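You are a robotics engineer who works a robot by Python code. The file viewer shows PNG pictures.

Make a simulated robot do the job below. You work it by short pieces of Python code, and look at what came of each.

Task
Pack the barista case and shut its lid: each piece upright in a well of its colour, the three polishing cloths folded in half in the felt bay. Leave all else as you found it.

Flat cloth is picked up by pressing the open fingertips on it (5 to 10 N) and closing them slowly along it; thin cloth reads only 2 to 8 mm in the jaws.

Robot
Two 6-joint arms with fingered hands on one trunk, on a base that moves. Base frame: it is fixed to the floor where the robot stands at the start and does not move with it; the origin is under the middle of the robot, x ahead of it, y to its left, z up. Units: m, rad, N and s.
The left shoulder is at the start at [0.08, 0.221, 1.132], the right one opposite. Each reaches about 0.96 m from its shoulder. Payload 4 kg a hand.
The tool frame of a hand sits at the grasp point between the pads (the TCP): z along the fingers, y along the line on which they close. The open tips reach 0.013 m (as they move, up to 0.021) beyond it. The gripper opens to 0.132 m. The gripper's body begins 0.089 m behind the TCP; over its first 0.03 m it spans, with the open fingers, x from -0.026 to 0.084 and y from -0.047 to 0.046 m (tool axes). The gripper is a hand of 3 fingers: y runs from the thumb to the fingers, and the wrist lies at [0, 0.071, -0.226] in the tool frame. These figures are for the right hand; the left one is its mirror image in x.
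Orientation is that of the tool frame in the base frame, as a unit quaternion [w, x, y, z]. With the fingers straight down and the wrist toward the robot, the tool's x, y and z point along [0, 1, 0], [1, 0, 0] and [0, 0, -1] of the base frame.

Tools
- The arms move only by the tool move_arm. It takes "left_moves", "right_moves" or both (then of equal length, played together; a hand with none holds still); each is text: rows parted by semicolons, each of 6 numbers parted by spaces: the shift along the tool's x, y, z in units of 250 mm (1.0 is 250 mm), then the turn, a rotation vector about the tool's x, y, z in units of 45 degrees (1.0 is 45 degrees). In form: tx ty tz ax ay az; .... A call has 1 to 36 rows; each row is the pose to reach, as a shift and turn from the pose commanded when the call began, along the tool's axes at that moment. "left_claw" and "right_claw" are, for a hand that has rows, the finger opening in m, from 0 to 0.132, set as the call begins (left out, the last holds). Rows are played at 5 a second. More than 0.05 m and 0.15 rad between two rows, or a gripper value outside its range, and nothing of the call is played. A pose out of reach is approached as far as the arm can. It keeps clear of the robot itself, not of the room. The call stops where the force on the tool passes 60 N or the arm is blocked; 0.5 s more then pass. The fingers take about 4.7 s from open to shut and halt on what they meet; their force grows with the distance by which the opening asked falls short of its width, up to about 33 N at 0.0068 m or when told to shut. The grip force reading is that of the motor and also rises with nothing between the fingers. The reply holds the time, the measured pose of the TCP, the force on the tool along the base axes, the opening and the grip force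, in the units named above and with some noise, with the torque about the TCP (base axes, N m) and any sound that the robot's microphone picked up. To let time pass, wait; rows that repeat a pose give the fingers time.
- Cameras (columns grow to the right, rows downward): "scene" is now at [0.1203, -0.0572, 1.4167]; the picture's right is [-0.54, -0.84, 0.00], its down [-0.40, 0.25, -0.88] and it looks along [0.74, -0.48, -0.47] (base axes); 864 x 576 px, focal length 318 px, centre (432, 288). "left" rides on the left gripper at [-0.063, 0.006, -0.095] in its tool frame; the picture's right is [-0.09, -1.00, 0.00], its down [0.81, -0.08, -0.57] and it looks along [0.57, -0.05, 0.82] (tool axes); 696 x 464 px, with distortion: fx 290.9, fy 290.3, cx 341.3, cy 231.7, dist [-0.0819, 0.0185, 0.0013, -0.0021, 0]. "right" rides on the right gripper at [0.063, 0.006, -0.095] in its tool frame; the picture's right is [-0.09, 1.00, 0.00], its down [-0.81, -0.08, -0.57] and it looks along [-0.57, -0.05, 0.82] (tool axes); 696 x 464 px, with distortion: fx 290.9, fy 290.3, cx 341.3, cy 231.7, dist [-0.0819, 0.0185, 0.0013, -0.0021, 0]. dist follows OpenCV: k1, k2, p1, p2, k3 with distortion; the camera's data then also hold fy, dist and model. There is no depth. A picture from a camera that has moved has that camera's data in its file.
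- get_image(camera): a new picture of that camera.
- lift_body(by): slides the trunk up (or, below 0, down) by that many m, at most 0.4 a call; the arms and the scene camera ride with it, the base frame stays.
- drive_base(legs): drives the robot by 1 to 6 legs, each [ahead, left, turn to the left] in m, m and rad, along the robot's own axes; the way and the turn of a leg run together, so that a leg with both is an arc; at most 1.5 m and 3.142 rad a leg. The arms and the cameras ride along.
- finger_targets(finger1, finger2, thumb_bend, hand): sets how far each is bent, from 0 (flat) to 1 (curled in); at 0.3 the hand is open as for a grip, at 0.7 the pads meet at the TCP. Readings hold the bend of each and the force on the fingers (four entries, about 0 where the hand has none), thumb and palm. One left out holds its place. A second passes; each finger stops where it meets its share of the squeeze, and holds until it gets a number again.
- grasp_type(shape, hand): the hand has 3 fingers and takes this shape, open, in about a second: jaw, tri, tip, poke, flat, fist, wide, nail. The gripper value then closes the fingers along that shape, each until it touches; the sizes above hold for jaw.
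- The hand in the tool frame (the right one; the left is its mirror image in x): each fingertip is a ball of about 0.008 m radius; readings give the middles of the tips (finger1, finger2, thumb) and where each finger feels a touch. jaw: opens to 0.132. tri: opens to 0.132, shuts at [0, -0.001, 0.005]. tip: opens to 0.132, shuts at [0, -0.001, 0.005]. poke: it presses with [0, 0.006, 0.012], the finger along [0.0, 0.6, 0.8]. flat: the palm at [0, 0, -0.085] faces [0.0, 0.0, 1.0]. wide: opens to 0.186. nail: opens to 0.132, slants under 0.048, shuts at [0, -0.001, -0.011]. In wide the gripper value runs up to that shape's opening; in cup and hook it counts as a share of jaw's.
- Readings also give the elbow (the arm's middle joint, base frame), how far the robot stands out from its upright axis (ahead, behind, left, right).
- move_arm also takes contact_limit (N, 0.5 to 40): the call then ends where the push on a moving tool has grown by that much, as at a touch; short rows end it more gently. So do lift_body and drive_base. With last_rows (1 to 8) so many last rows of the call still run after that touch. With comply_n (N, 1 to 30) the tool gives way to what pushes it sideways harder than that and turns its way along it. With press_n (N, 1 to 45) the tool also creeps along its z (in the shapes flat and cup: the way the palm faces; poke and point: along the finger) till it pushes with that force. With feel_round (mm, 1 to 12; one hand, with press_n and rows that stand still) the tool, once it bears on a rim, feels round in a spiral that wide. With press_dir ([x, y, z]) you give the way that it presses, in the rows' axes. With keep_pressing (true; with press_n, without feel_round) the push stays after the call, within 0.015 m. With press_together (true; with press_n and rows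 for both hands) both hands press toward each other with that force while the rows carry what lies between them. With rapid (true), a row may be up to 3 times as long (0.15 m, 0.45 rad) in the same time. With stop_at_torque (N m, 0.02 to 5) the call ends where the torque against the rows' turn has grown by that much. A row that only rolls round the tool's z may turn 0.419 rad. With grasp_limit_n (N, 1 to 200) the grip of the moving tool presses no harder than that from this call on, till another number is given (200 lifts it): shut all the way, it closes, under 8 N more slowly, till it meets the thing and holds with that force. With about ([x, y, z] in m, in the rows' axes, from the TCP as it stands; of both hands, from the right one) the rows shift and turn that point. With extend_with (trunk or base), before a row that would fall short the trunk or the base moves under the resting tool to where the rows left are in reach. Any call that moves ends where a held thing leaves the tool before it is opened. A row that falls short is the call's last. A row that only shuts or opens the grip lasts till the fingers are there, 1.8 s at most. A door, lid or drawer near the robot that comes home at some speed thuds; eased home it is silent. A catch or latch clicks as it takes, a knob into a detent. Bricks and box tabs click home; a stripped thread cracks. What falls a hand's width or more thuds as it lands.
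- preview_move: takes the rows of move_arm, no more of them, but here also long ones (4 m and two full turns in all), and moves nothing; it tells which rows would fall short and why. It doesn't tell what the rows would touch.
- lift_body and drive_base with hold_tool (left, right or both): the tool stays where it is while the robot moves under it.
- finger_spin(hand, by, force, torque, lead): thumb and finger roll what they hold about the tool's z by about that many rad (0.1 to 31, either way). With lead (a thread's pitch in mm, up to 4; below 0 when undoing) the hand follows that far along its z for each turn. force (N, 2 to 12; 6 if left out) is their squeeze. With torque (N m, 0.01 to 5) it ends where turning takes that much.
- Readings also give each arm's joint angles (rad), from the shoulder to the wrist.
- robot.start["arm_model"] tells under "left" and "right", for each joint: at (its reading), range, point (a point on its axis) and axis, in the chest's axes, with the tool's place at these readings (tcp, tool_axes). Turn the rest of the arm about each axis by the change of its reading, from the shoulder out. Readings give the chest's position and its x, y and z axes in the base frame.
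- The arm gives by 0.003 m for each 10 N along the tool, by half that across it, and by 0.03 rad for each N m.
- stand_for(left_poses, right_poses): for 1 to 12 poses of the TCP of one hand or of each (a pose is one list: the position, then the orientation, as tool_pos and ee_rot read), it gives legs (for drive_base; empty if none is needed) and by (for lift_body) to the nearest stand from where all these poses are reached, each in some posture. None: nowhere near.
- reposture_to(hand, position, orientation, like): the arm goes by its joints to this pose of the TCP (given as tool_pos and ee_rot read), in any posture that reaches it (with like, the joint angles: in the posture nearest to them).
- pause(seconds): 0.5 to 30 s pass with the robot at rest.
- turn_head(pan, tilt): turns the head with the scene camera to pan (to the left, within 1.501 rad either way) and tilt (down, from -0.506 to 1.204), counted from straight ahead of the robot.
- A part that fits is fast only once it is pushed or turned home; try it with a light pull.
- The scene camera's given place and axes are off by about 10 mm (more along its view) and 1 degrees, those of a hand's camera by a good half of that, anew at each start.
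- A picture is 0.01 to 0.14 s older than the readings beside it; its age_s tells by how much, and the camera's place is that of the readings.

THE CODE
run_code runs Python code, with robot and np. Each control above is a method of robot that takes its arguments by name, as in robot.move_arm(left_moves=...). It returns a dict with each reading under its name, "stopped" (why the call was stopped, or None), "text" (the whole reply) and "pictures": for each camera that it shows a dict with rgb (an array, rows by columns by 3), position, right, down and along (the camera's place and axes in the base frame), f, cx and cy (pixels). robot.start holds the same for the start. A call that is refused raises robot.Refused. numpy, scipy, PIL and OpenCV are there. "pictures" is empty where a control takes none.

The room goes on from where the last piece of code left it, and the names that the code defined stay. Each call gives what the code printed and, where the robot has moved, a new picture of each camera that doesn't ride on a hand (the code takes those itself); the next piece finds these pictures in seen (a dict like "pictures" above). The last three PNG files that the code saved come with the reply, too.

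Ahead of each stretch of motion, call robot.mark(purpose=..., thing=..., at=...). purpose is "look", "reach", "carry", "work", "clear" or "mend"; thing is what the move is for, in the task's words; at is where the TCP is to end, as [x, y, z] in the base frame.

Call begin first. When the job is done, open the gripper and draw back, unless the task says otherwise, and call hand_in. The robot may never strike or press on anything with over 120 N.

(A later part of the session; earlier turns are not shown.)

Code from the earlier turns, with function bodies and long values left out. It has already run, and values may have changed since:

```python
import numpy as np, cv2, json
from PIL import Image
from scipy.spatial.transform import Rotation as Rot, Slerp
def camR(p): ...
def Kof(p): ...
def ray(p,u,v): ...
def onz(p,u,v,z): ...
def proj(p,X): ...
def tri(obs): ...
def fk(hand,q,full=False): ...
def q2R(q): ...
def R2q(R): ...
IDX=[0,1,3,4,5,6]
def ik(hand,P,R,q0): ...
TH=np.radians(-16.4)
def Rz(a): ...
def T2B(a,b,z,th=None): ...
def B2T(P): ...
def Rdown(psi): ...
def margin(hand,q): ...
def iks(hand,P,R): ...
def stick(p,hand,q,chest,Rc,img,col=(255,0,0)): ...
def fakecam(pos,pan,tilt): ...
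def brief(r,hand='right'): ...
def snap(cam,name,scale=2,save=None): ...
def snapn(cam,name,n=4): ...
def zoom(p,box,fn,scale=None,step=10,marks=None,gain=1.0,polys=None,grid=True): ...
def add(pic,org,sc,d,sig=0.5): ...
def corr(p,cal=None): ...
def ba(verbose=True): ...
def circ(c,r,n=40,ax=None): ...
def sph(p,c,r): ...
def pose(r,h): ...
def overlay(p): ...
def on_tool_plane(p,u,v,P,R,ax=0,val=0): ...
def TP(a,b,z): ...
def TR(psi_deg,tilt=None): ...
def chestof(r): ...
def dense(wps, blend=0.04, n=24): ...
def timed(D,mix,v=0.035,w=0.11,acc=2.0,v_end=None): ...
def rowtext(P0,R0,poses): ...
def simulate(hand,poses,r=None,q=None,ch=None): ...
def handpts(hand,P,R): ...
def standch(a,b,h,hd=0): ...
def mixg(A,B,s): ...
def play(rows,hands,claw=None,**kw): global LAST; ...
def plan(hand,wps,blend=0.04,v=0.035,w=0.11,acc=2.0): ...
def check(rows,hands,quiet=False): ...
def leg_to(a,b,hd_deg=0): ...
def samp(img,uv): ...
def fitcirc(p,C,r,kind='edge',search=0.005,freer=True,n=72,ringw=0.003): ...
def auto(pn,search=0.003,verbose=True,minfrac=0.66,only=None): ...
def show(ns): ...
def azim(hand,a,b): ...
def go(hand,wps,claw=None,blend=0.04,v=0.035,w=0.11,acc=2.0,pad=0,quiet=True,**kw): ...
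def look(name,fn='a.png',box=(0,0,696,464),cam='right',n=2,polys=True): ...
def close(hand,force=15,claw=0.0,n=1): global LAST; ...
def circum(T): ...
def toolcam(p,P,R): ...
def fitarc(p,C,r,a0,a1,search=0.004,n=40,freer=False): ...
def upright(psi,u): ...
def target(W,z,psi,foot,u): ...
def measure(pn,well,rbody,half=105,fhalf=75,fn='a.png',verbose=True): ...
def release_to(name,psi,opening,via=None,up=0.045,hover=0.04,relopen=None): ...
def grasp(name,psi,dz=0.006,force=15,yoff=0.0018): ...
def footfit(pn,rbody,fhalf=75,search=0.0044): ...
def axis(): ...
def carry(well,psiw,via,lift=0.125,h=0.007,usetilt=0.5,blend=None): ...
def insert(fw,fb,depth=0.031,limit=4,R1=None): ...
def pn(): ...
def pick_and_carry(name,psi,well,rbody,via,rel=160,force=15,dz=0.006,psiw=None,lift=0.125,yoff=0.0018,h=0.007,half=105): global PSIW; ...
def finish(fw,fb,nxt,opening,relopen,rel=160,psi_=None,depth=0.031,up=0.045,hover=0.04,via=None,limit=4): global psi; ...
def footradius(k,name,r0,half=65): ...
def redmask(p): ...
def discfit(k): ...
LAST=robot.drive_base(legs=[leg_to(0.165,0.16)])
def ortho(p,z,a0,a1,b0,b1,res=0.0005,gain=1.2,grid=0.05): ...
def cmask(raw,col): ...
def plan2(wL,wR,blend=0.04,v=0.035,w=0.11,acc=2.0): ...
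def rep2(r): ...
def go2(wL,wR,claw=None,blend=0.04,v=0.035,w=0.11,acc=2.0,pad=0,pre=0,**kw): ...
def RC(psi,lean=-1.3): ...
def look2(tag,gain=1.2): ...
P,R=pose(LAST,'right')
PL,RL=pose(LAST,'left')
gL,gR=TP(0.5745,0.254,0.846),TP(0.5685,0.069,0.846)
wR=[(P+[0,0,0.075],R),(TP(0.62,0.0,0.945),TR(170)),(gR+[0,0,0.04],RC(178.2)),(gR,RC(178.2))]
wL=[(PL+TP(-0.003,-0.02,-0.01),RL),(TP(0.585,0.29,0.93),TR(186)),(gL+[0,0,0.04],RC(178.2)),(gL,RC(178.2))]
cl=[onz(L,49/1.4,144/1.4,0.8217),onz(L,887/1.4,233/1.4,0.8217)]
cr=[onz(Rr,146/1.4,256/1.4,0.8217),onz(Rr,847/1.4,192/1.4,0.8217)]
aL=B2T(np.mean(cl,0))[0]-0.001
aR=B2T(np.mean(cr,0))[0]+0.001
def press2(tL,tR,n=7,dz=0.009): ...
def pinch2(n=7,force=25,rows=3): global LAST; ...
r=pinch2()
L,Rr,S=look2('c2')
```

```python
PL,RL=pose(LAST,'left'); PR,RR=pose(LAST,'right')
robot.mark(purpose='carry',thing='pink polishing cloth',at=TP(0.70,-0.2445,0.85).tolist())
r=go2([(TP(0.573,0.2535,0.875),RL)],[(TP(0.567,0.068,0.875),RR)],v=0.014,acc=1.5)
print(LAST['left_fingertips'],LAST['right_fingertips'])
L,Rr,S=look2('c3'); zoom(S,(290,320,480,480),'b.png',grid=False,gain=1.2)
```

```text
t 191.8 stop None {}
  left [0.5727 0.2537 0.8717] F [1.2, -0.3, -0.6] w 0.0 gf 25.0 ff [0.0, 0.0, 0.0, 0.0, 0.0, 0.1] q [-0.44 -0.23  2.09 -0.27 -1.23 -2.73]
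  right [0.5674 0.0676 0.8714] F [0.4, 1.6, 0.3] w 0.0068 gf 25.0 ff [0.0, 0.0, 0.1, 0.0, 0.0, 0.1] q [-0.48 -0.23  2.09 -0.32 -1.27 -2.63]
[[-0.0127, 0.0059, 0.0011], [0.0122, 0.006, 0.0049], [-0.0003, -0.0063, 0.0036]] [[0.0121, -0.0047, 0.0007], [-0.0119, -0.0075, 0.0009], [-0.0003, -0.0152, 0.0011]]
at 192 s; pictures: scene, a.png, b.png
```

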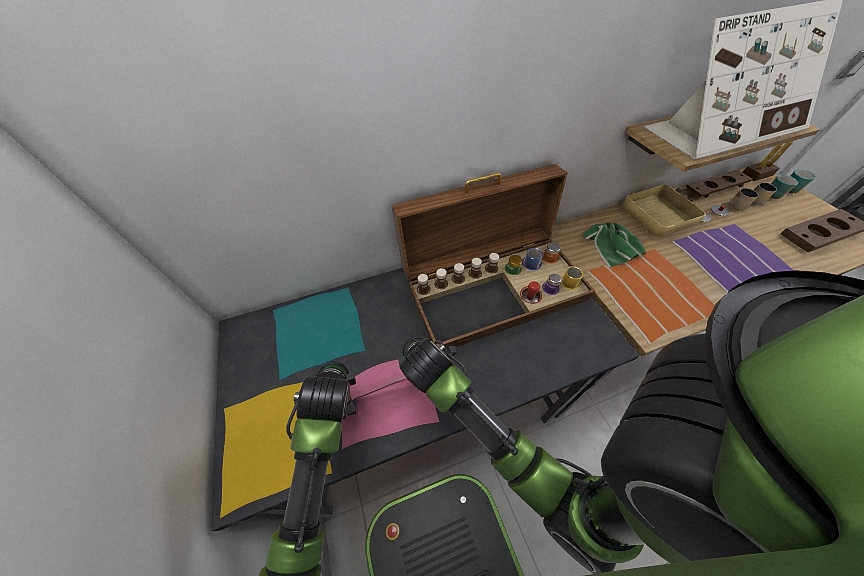

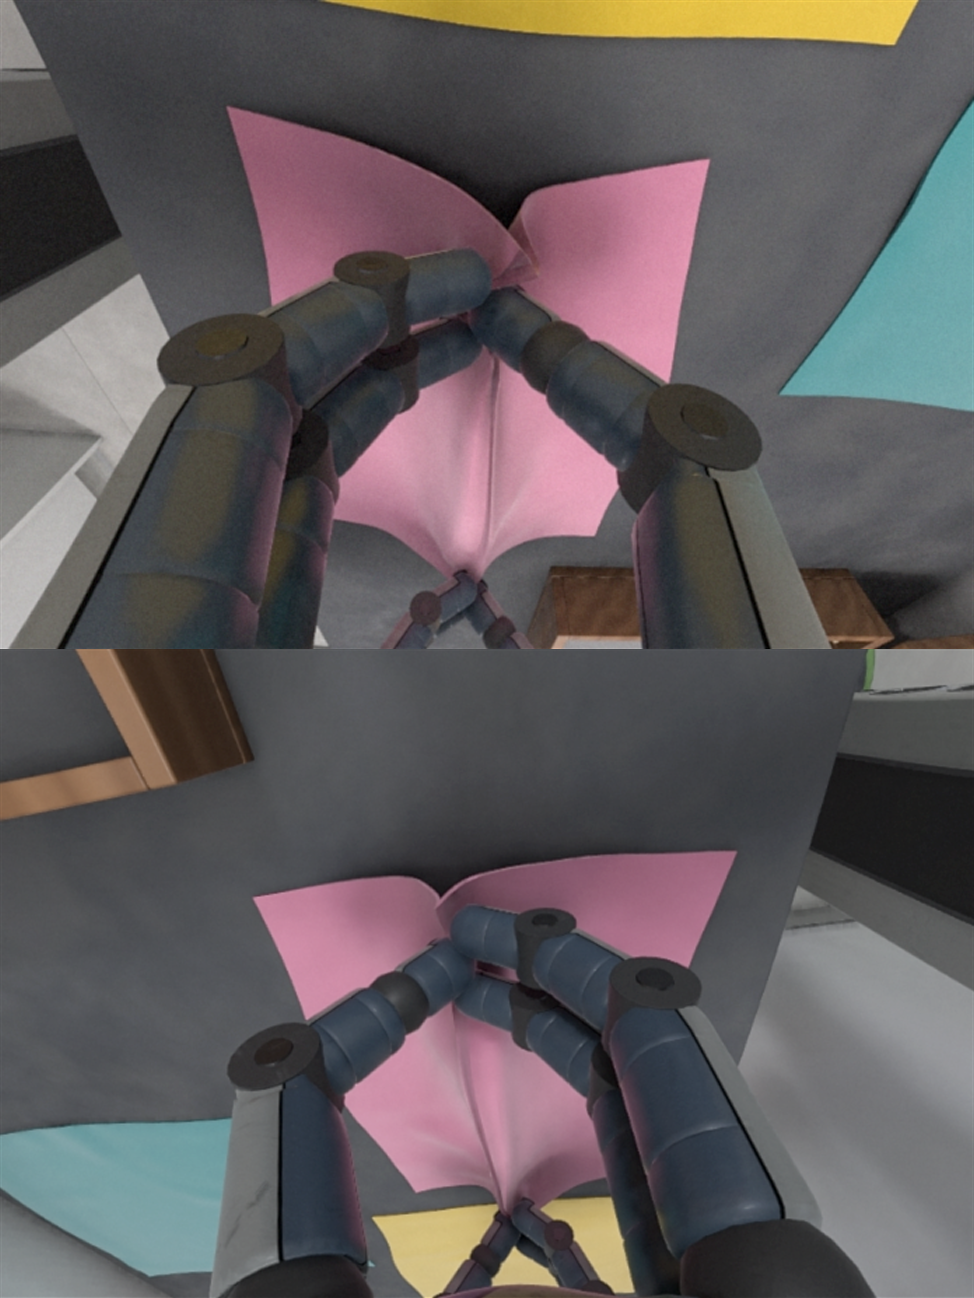

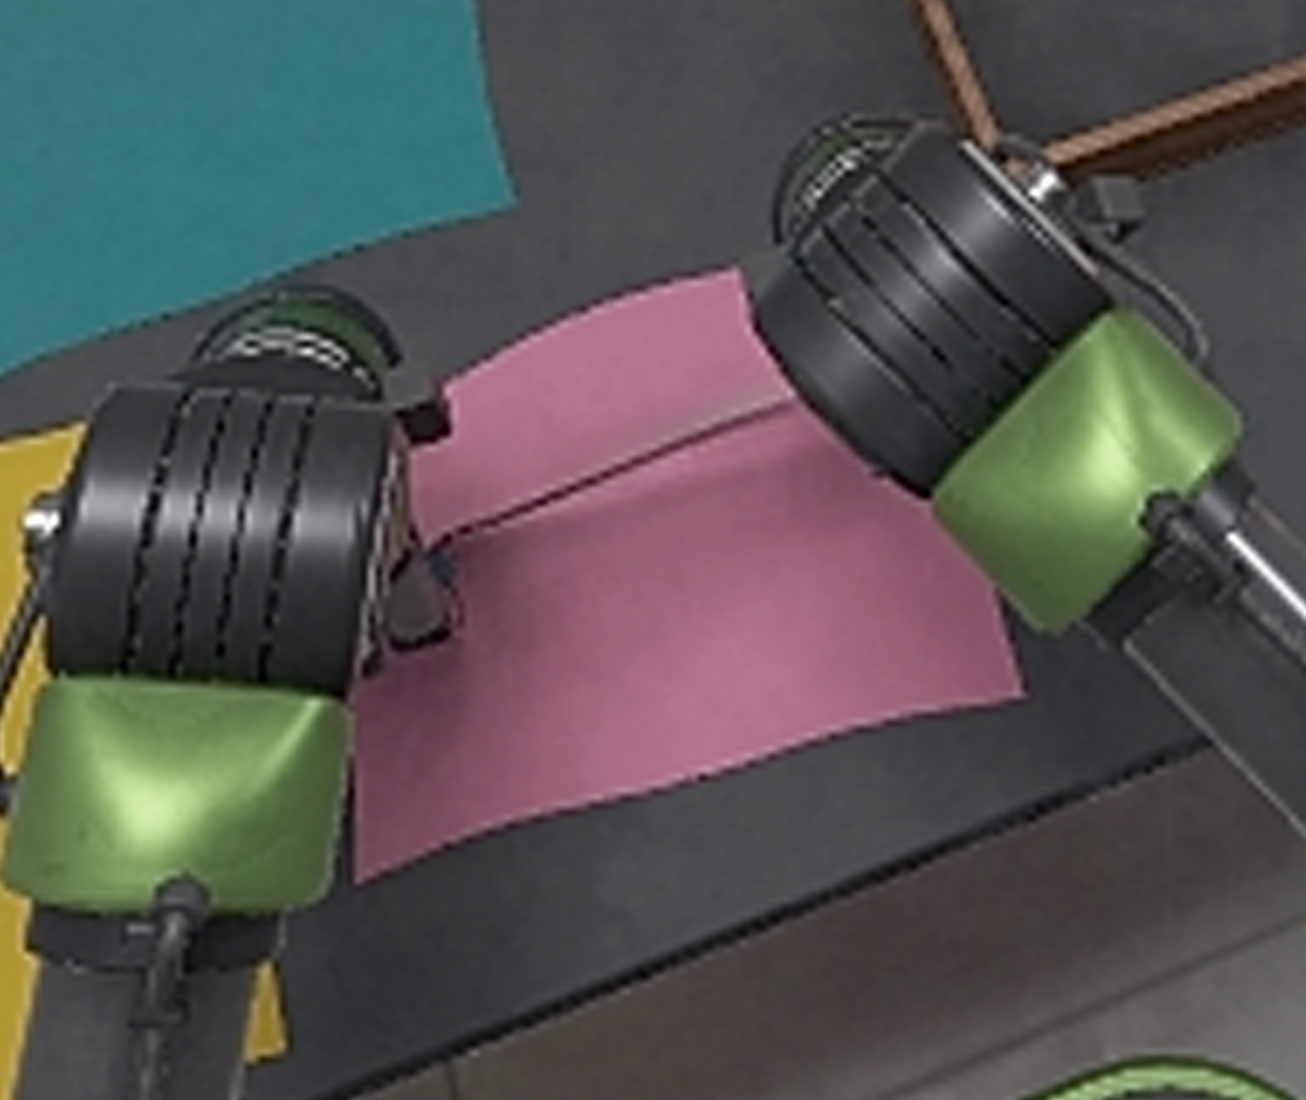

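```python
r=go2([(TP(0.575,0.2535,0.995),RC(179)),(TP(0.73,0.2535,0.995),RC(180))],[(TP(0.567,0.0685,0.995),RC(179)),(TP(0.719,0.0685,0.995),RC(180))],v=0.028,blend=0.045,pad=1)
print(LAST['left_fingertips'],LAST['right_fingertips'])
L,Rr,S=look2('c4'); zoom(S,(270,240,480,420),'b.png',grid=False,gain=1.2)
```

```text
t 194.5 stop None {}
  left [0.73   0.2534 0.9946] F [0.9, 0.8, 0.3] w 0.0 gf 25.0 ff [0.0, 0.0, 0.0, 0.0, 0.0, 0.1] q [-0.29  0.26  1.92 -0.18 -1.52 -2.9 ]
  right [0.7184 0.0687 0.9948] F [-0.9, 0.9, 0.3] w 0.0068 gf 24.9 ff [0.1, 0.0, 0.0, 0.0, 0.1, 0.0] q [-0.31  0.24  1.95 -0.2  -1.53 -2.89]
[[-0.0127, 0.0059, 0.0011], [0.0122, 0.006, 0.0049], [-0.0003, -0.0063, 0.0036]] [[0.0121, -0.0047, 0.0007], [-0.0119, -0.0075, 0.0009], [-0.0003, -0.0152, 0.0011]]
at 196 s; pictures: scene, a.png, b.png
```

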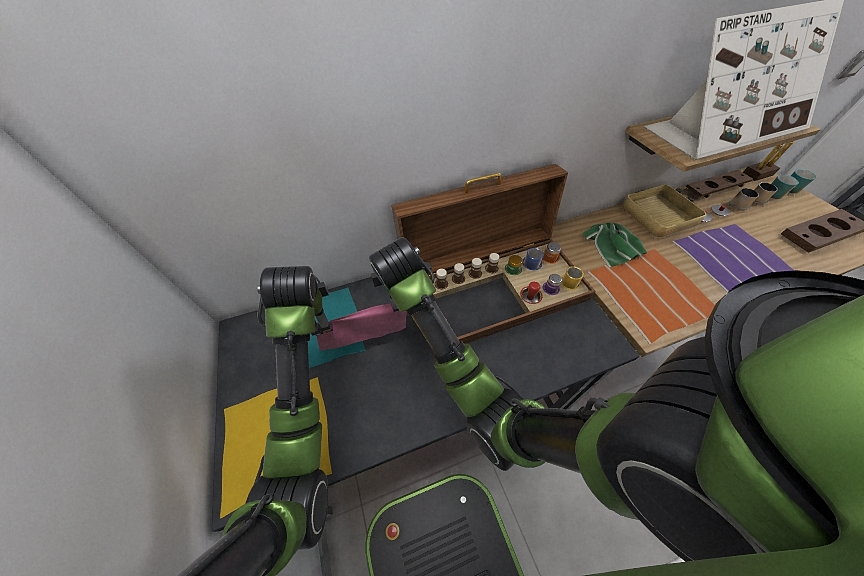

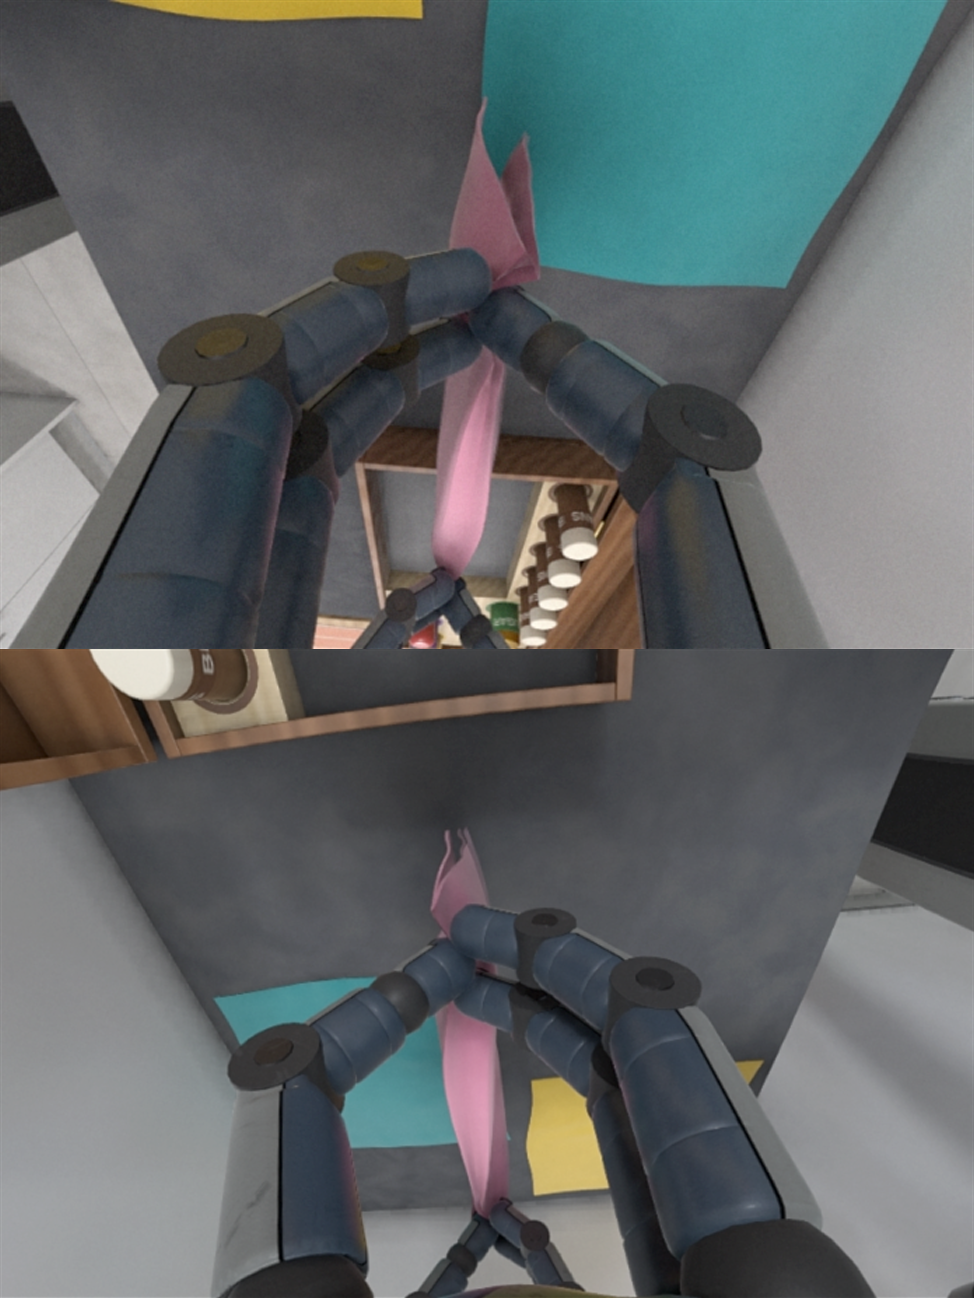

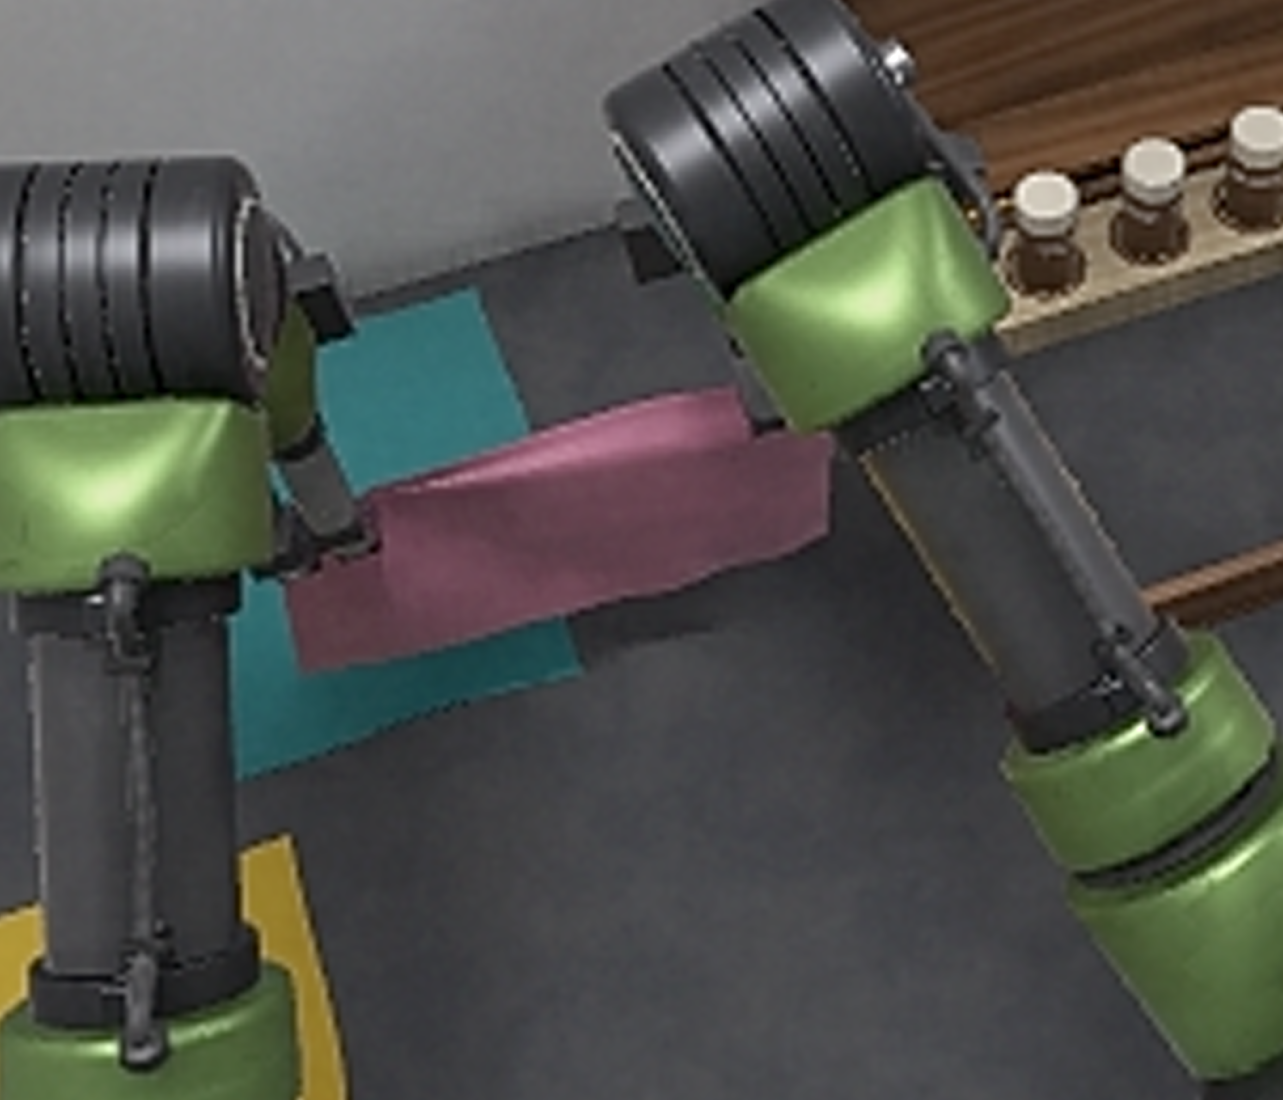

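```python
def ona(p,u,v,a):
    o,d=ray(p,u,v); o=B2T(o); d=B2T(d); return o+d*(a-o[0])/d[0]
sc=1100/180
for n,(x,y) in dict(BL=(300,672),Bmid=(560,615),BR=(828,530),top=(560,435),topL=(380,495)).items(): print(n,ona(S,270+x/sc,240+y/sc,0.728))
print('L near corner',tri([(S,270+300/sc,240+672/sc),(L,485/1.4,97/1.4)])[0]@Rz(TH))
print('R near corner',tri([(S,270+828/sc,240+530/sc),(Rr,466/1.4,180/1.4)])[0]@Rz(TH))
def sidestep(a,b,hd=0):
    global LAST
    LAST=robot.drive_base(legs=[leg_to(a,b,hd)]); print('base',B2T(LAST['chest position']),LAST['robot x, y, heading'],LAST['stands out']); rep2(LAST)
hem=ona(S,270+300/sc,240+672/sc,0.728)[2]
if hem>0.872:
    sidestep(0.166,-0.155)
    L,Rr,S=look2('c5'); zoom(S,(270,220,500,420),'b.png',grid=False,gain=1.2)
```

```text
BL [0.728  0.2942 0.89  ]
Bmid [0.728  0.185  0.8681]
BR [0.728  0.0592 0.8667]
top [0.728  0.1579 1.0023]
topL [0.728  0.2301 0.999 ]
L near corner [0.7274 0.2953 0.89  ]
R near corner [0.7277 0.0593 0.8673]
base [ 0.1712 -0.1552  1.4117] [0.1188, -0.1934, -0.28] [0.62, 0.29, 0.31, 0.31]
t 198.7 stop None {}
  left [ 0.734  -0.0572  0.9946] F [1.4, 0.4, 0.5] w 0.0 gf 24.8 ff [0.0, 0.0, 0.0, 0.0, 0.0, 0.0] q [-0.29  0.26  1.91 -0.18 -1.52 -2.9 ]
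  right [ 0.7229 -0.2422  0.9949] F [1.0, -0.2, 0.8] w 0.0068 gf 24.9 ff [0.0, 0.0, 0.1, 0.1, 0.0, 0.0] q [-0.31  0.24  1.95 -0.2  -1.53 -2.89]
at 199 s; pictures: scene, a.png, b.png
```

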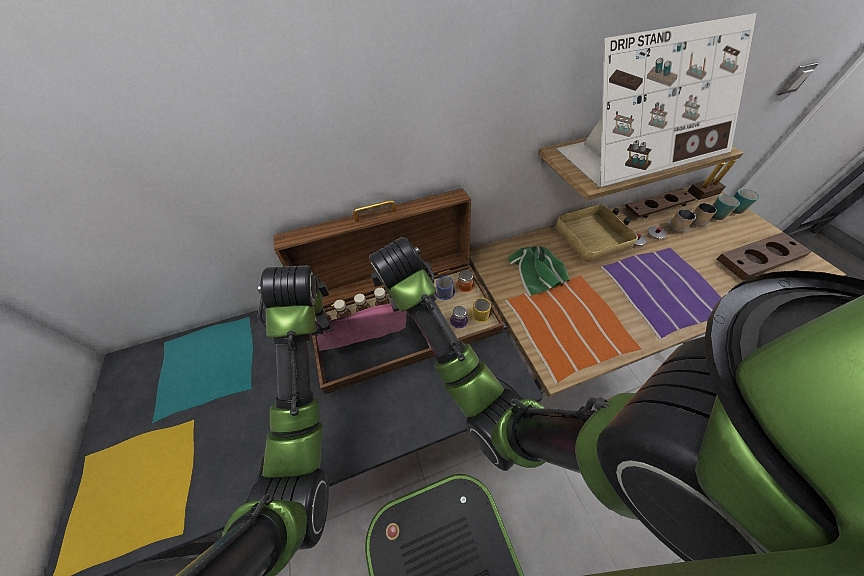

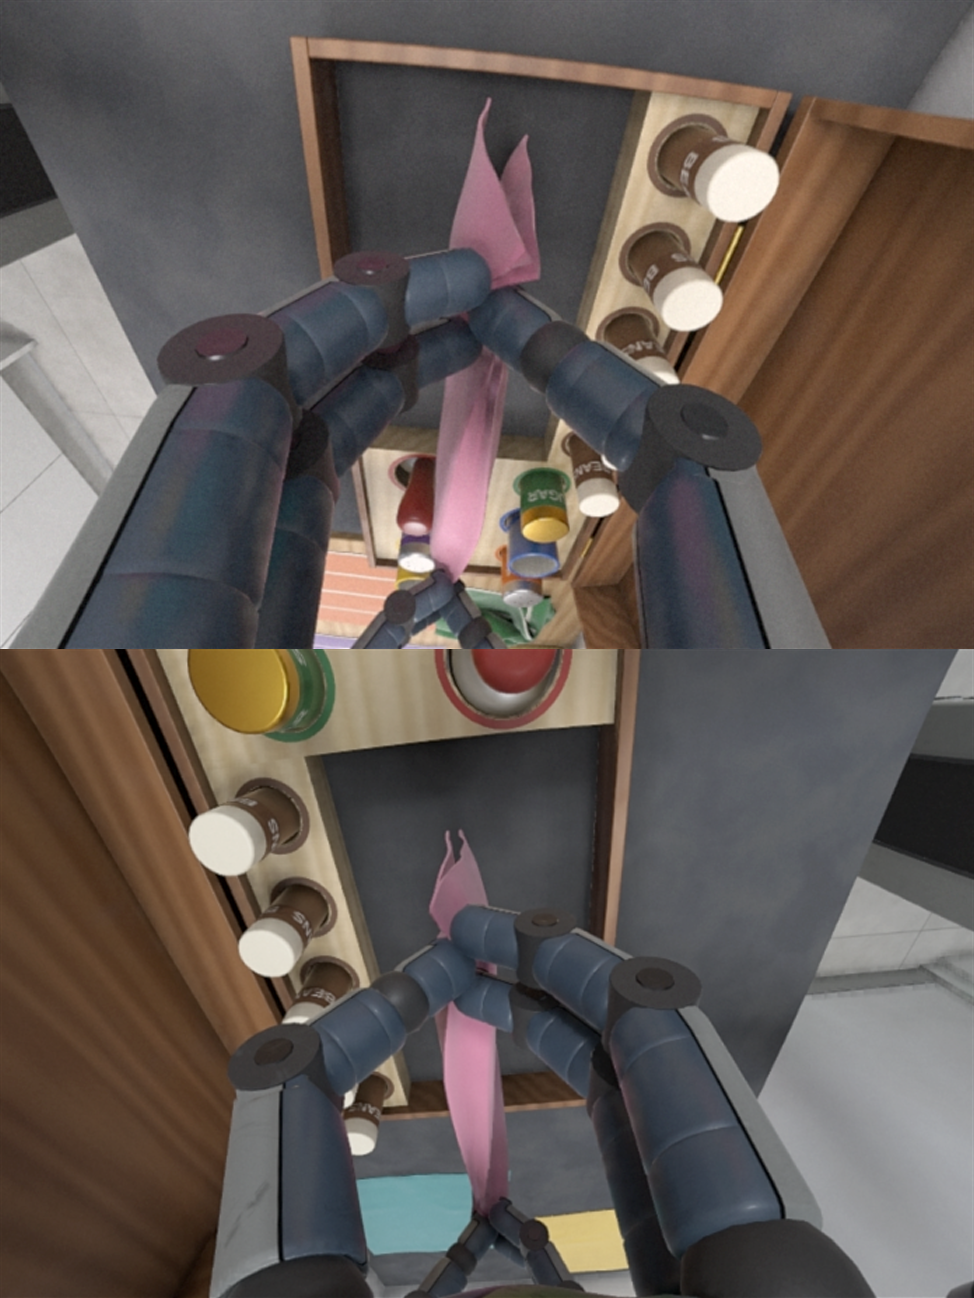

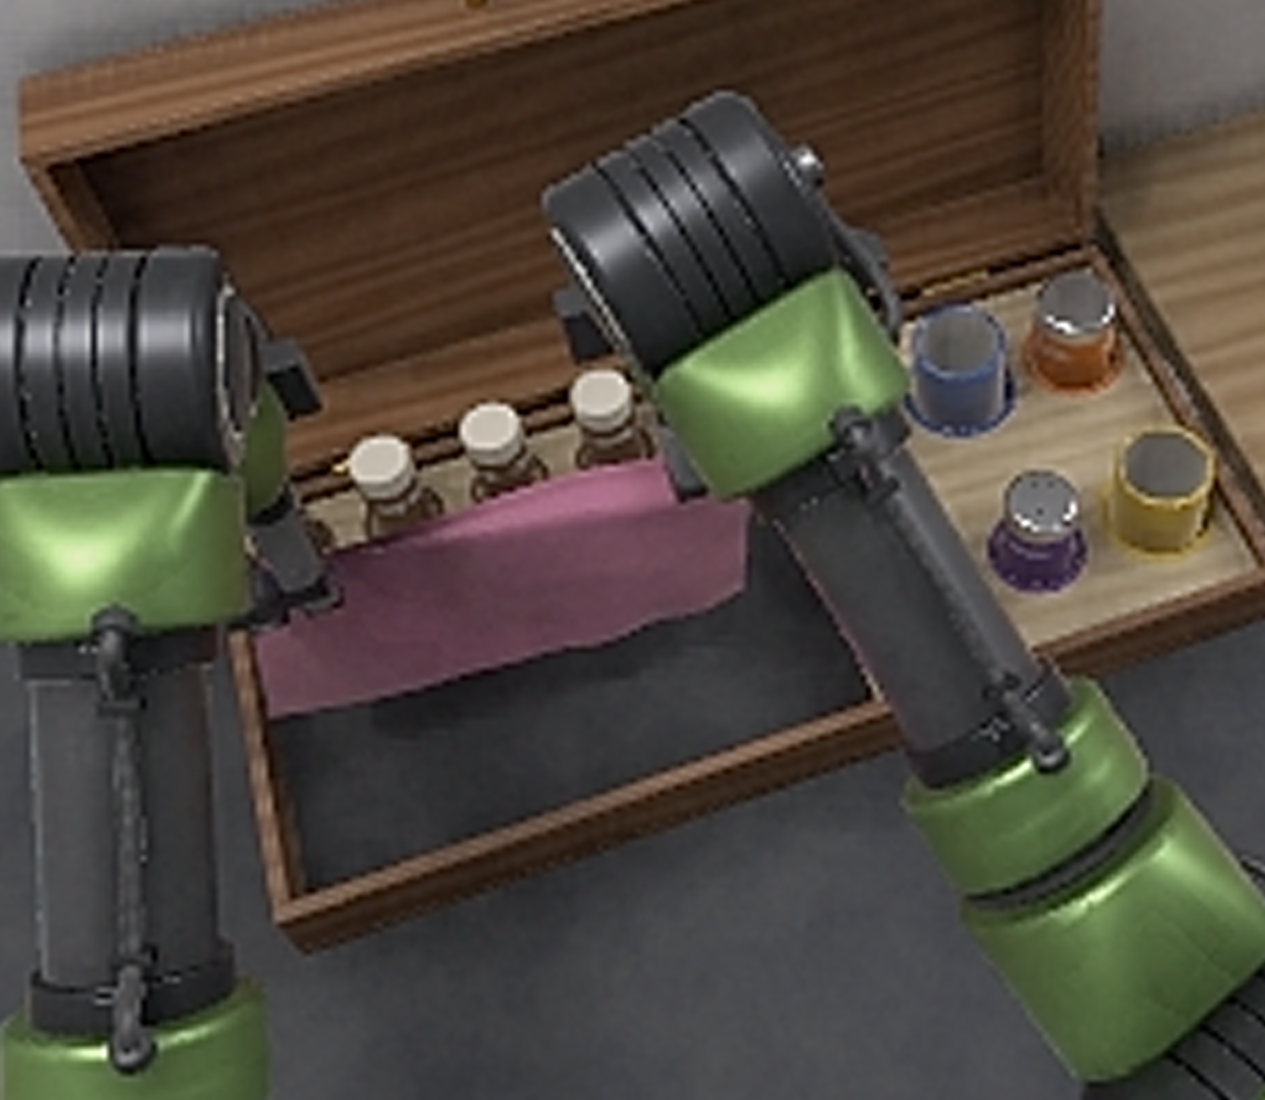

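```python
bL,bR=-0.062,-0.246
wL=[(TP(0.783,bL,0.953),RC(183)),(TP(0.806,bL,0.933),RC(183)),(TP(0.760,bL,0.895),RC(182)),(TP(0.712,bL,0.868),RC(181))]
wR=[(TP(0.774,bR,0.973),RC(177)),(TP(0.797,bR,0.954),RC(177)),(TP(0.739,bR,0.907),RC(178)),(TP(0.679,bR,0.876),RC(179))]
robot.mark(purpose='work',thing='pink polishing cloth (lay it folded in the felt bay)',at=wR[-1][0].tolist())
r=go2(wL,wR,v=0.014,blend=[0.015,0.008,0.02],pad=1)
L,Rr,S=look2('c6'); zoom(S,(290,250,480,410),'b.png',grid=False,gain=1.2)
```

```text
t 203.2 stop None {}
  left [ 0.7124 -0.0617  0.868 ] F [1.5, 0.2, 0.3] w 0.0 gf 25.4 ff [0.0, 0.0, 0.1, 0.1, 0.0, 0.1] q [-0.32  0.11  1.72 -0.22 -1.2  -2.79]
  right [ 0.6795 -0.2449  0.8764] F [-0.3, 1.4, 0.8] w 0.0068 gf 24.9 ff [0.0, 0.0, 0.0, 0.0, 0.1, 0.0] q [-0.34  0.03  1.85 -0.23 -1.24 -2.78]
at 203 s; pictures: scene, a.png, b.png
```

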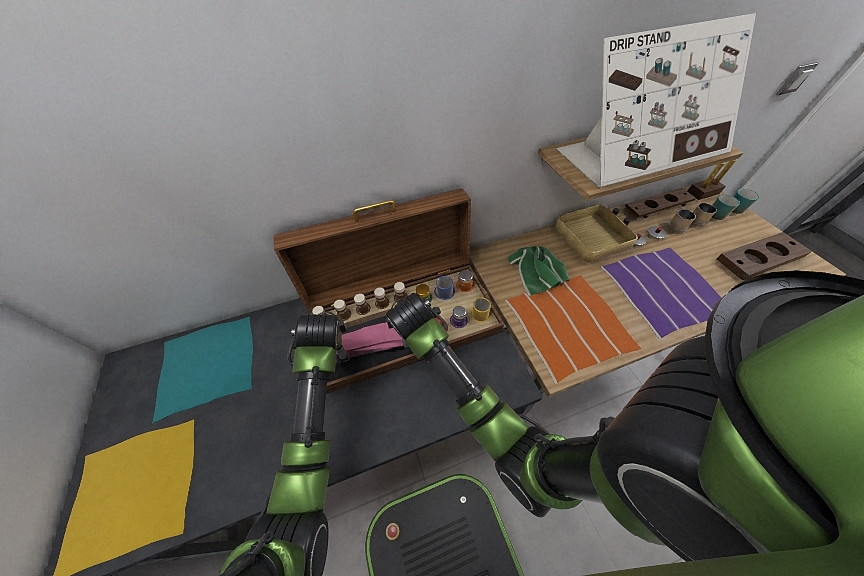

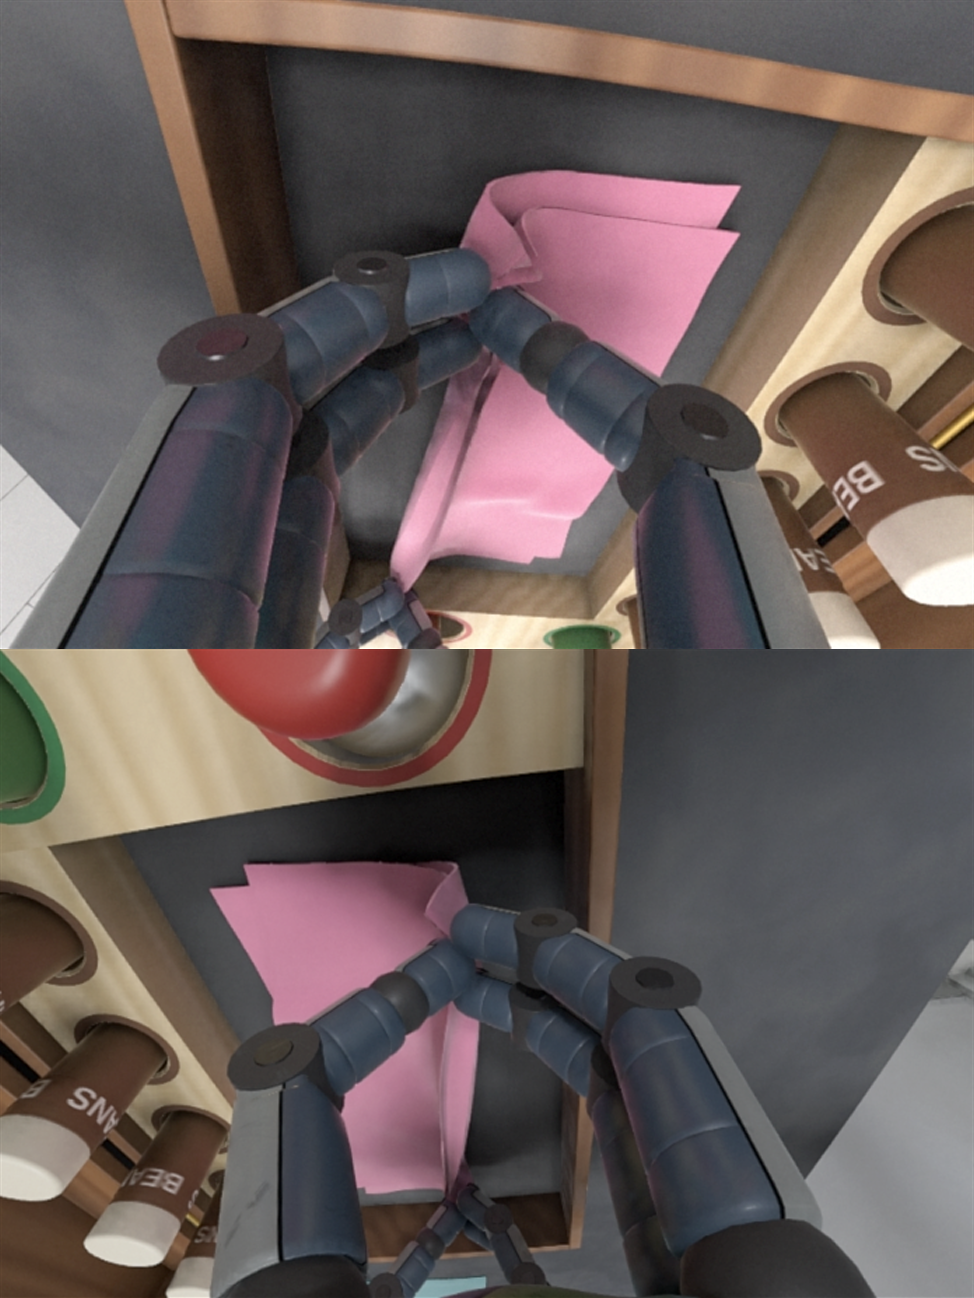

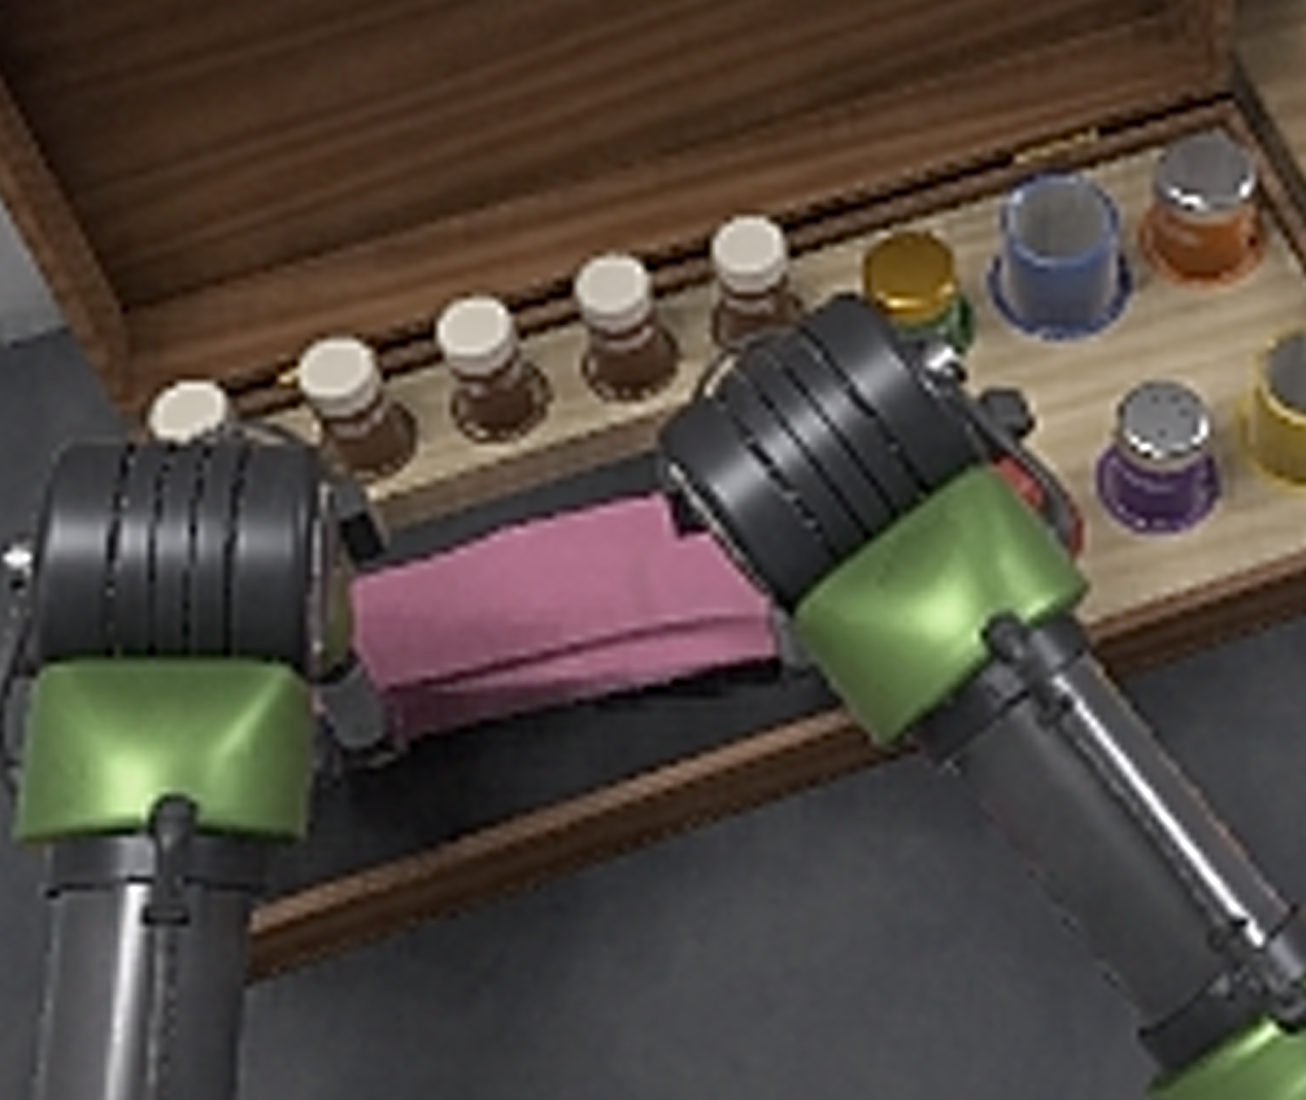

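```python
ZF=0.831
for n,p_,(x,y) in (('L low',L,(741,185)),('L top',L,(740,233)),('R low',Rr,(244,864-649)),('R top',Rr,(209,888-649))): print(n,B2T(onz(p_,x/1.4,y/1.4,ZF)))
for n,p_,(x,y),z in (('L inner top corner',L,(176,37),0.865),('L floor corner',L,(268,48),0.829),('L floor back',L,(838,125),0.829),('R inner top',Rr,(582,700-649),0.865),('R deck corner',Rr,(48,847-649),0.8575)): print(n,B2T(onz(p_,x/1.4,y/1.4,z)))
zoom(L,(300,90,560,300),'a.png',grid=False,gain=1.0); zoom(Rr,(130,120,440,330),'b.png',grid=False,gain=1.0)
```

```text
L low [ 0.7894 -0.0261  0.831 ]
L top [ 0.7963 -0.0411  0.831 ]
R low [ 0.7698 -0.2735  0.831 ]
R top [ 0.788  -0.2661  0.831 ]
L inner top corner [ 0.6466 -0.0046  0.865 ]
L floor corner [ 0.6478 -0.0066  0.829 ]
L floor back [ 0.8119 -0.0052  0.829 ]
R inner top [ 0.6518 -0.3131  0.865 ]
R deck corner [ 0.8136 -0.2953  0.8575]
at 203 s; pictures: a.png, b.png
```

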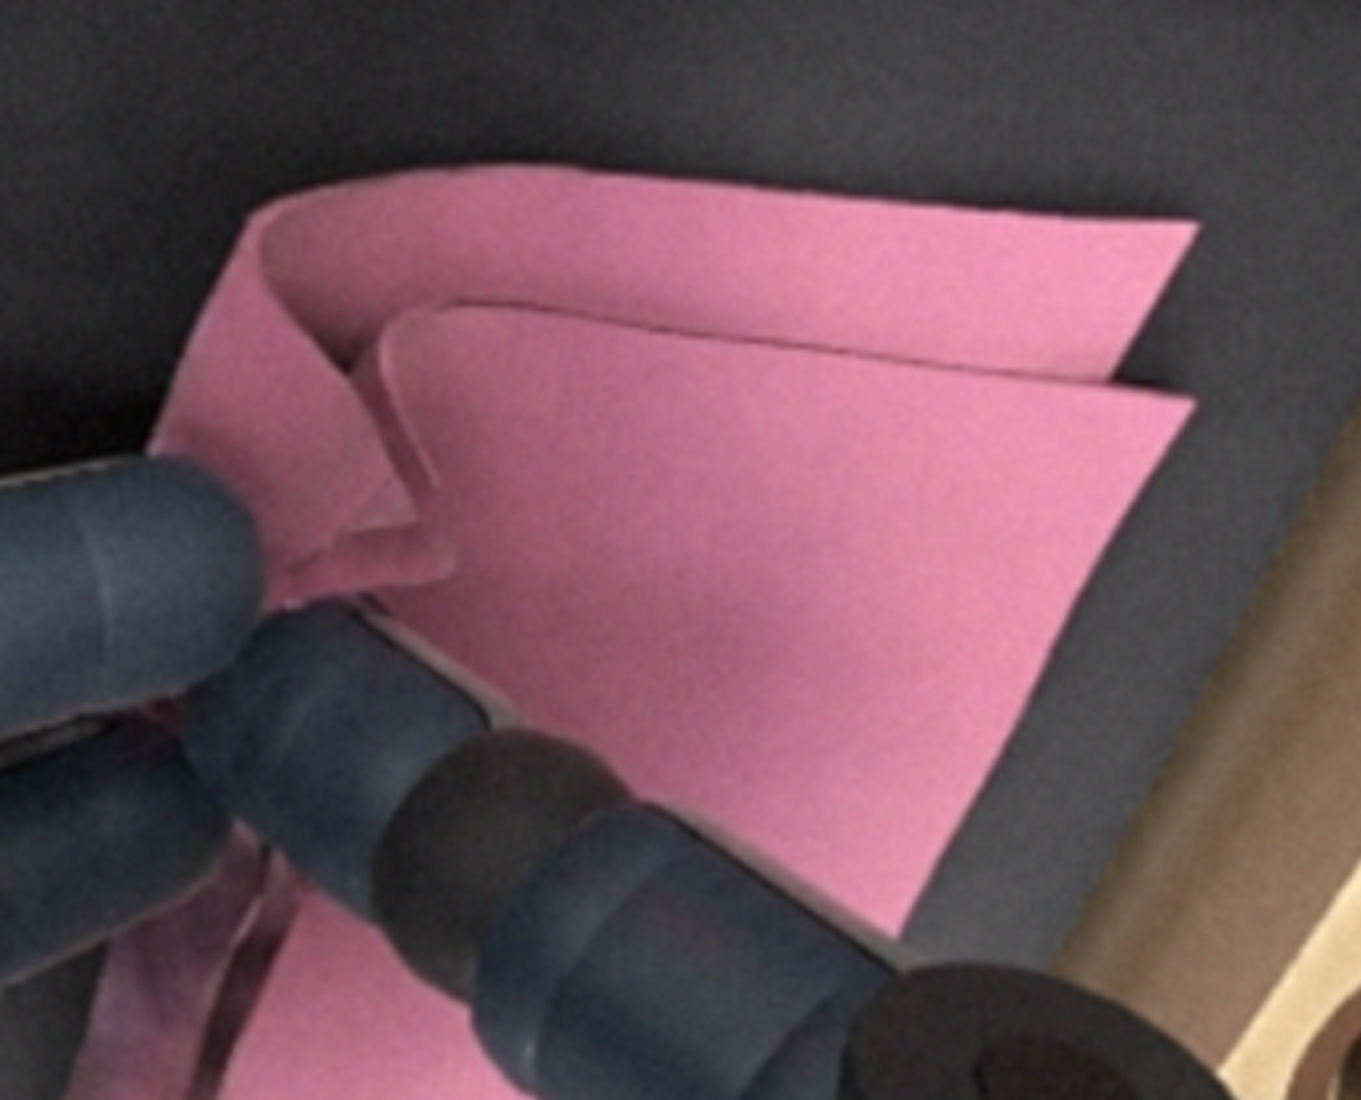

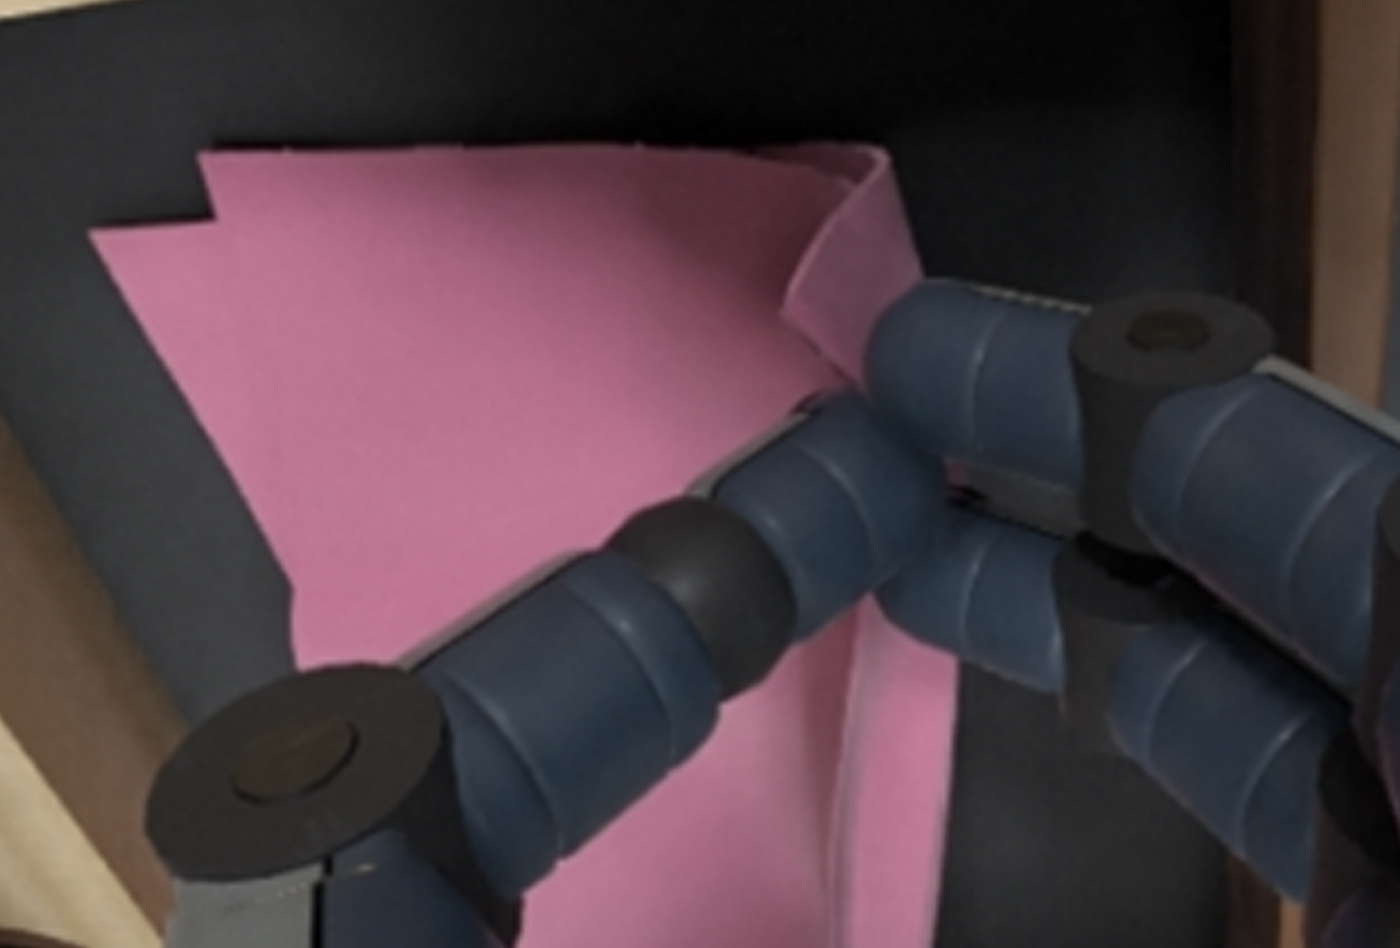

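```python
r=go2([(TP(0.683,bL,0.872),RC(181))],[(TP(0.663,bR,0.879),RC(179))],v=0.012,pad=0)
robot.mark(purpose='clear',thing='pink polishing cloth',at=TP(0.67,bR,0.93).tolist())
r=play([[pose(LAST,'left'),pose(LAST,'right')]]*2,['left','right'],claw=[0.024,0.028]); rep2(r)
L,Rr,S=look2('c7')
```

```text
t 204.7 stop None {}
  left [ 0.6826 -0.0617  0.8721] F [1.6, 0.5, -0.2] w 0.0 gf 24.7 ff [0.0, 0.0, 0.0, 0.0, 0.1, 0.0] q [-0.34  0.04  1.83 -0.23 -1.22 -2.78]
  right [ 0.6628 -0.2462  0.8784] F [0.4, 1.5, 0.5] w 0.0068 gf 24.8 ff [0.1, 0.0, 0.0, 0.0, 0.1, 0.1] q [-0.36 -0.01  1.9  -0.25 -1.25 -2.77]
t 206.4 stop None {}
  left [ 0.6824 -0.0615  0.8722] F [1.8, 1.4, -0.3] w 0.0255 gf 0.0 ff [0.0, 0.0, 0.1, 0.0, 0.1, 0.1] q [-0.34  0.04  1.83 -0.23 -1.22 -2.78]
  right [ 0.6639 -0.246   0.881 ] F [1.0, 0.1, 5.1] w 0.0282 gf 0.0 ff [0.1, 4.0, 0.0, 0.1, 0.1, 0.0] q [-0.36 -0.01  1.9  -0.25 -1.26 -2.77]
at 208 s; pictures: scene, a.png
```

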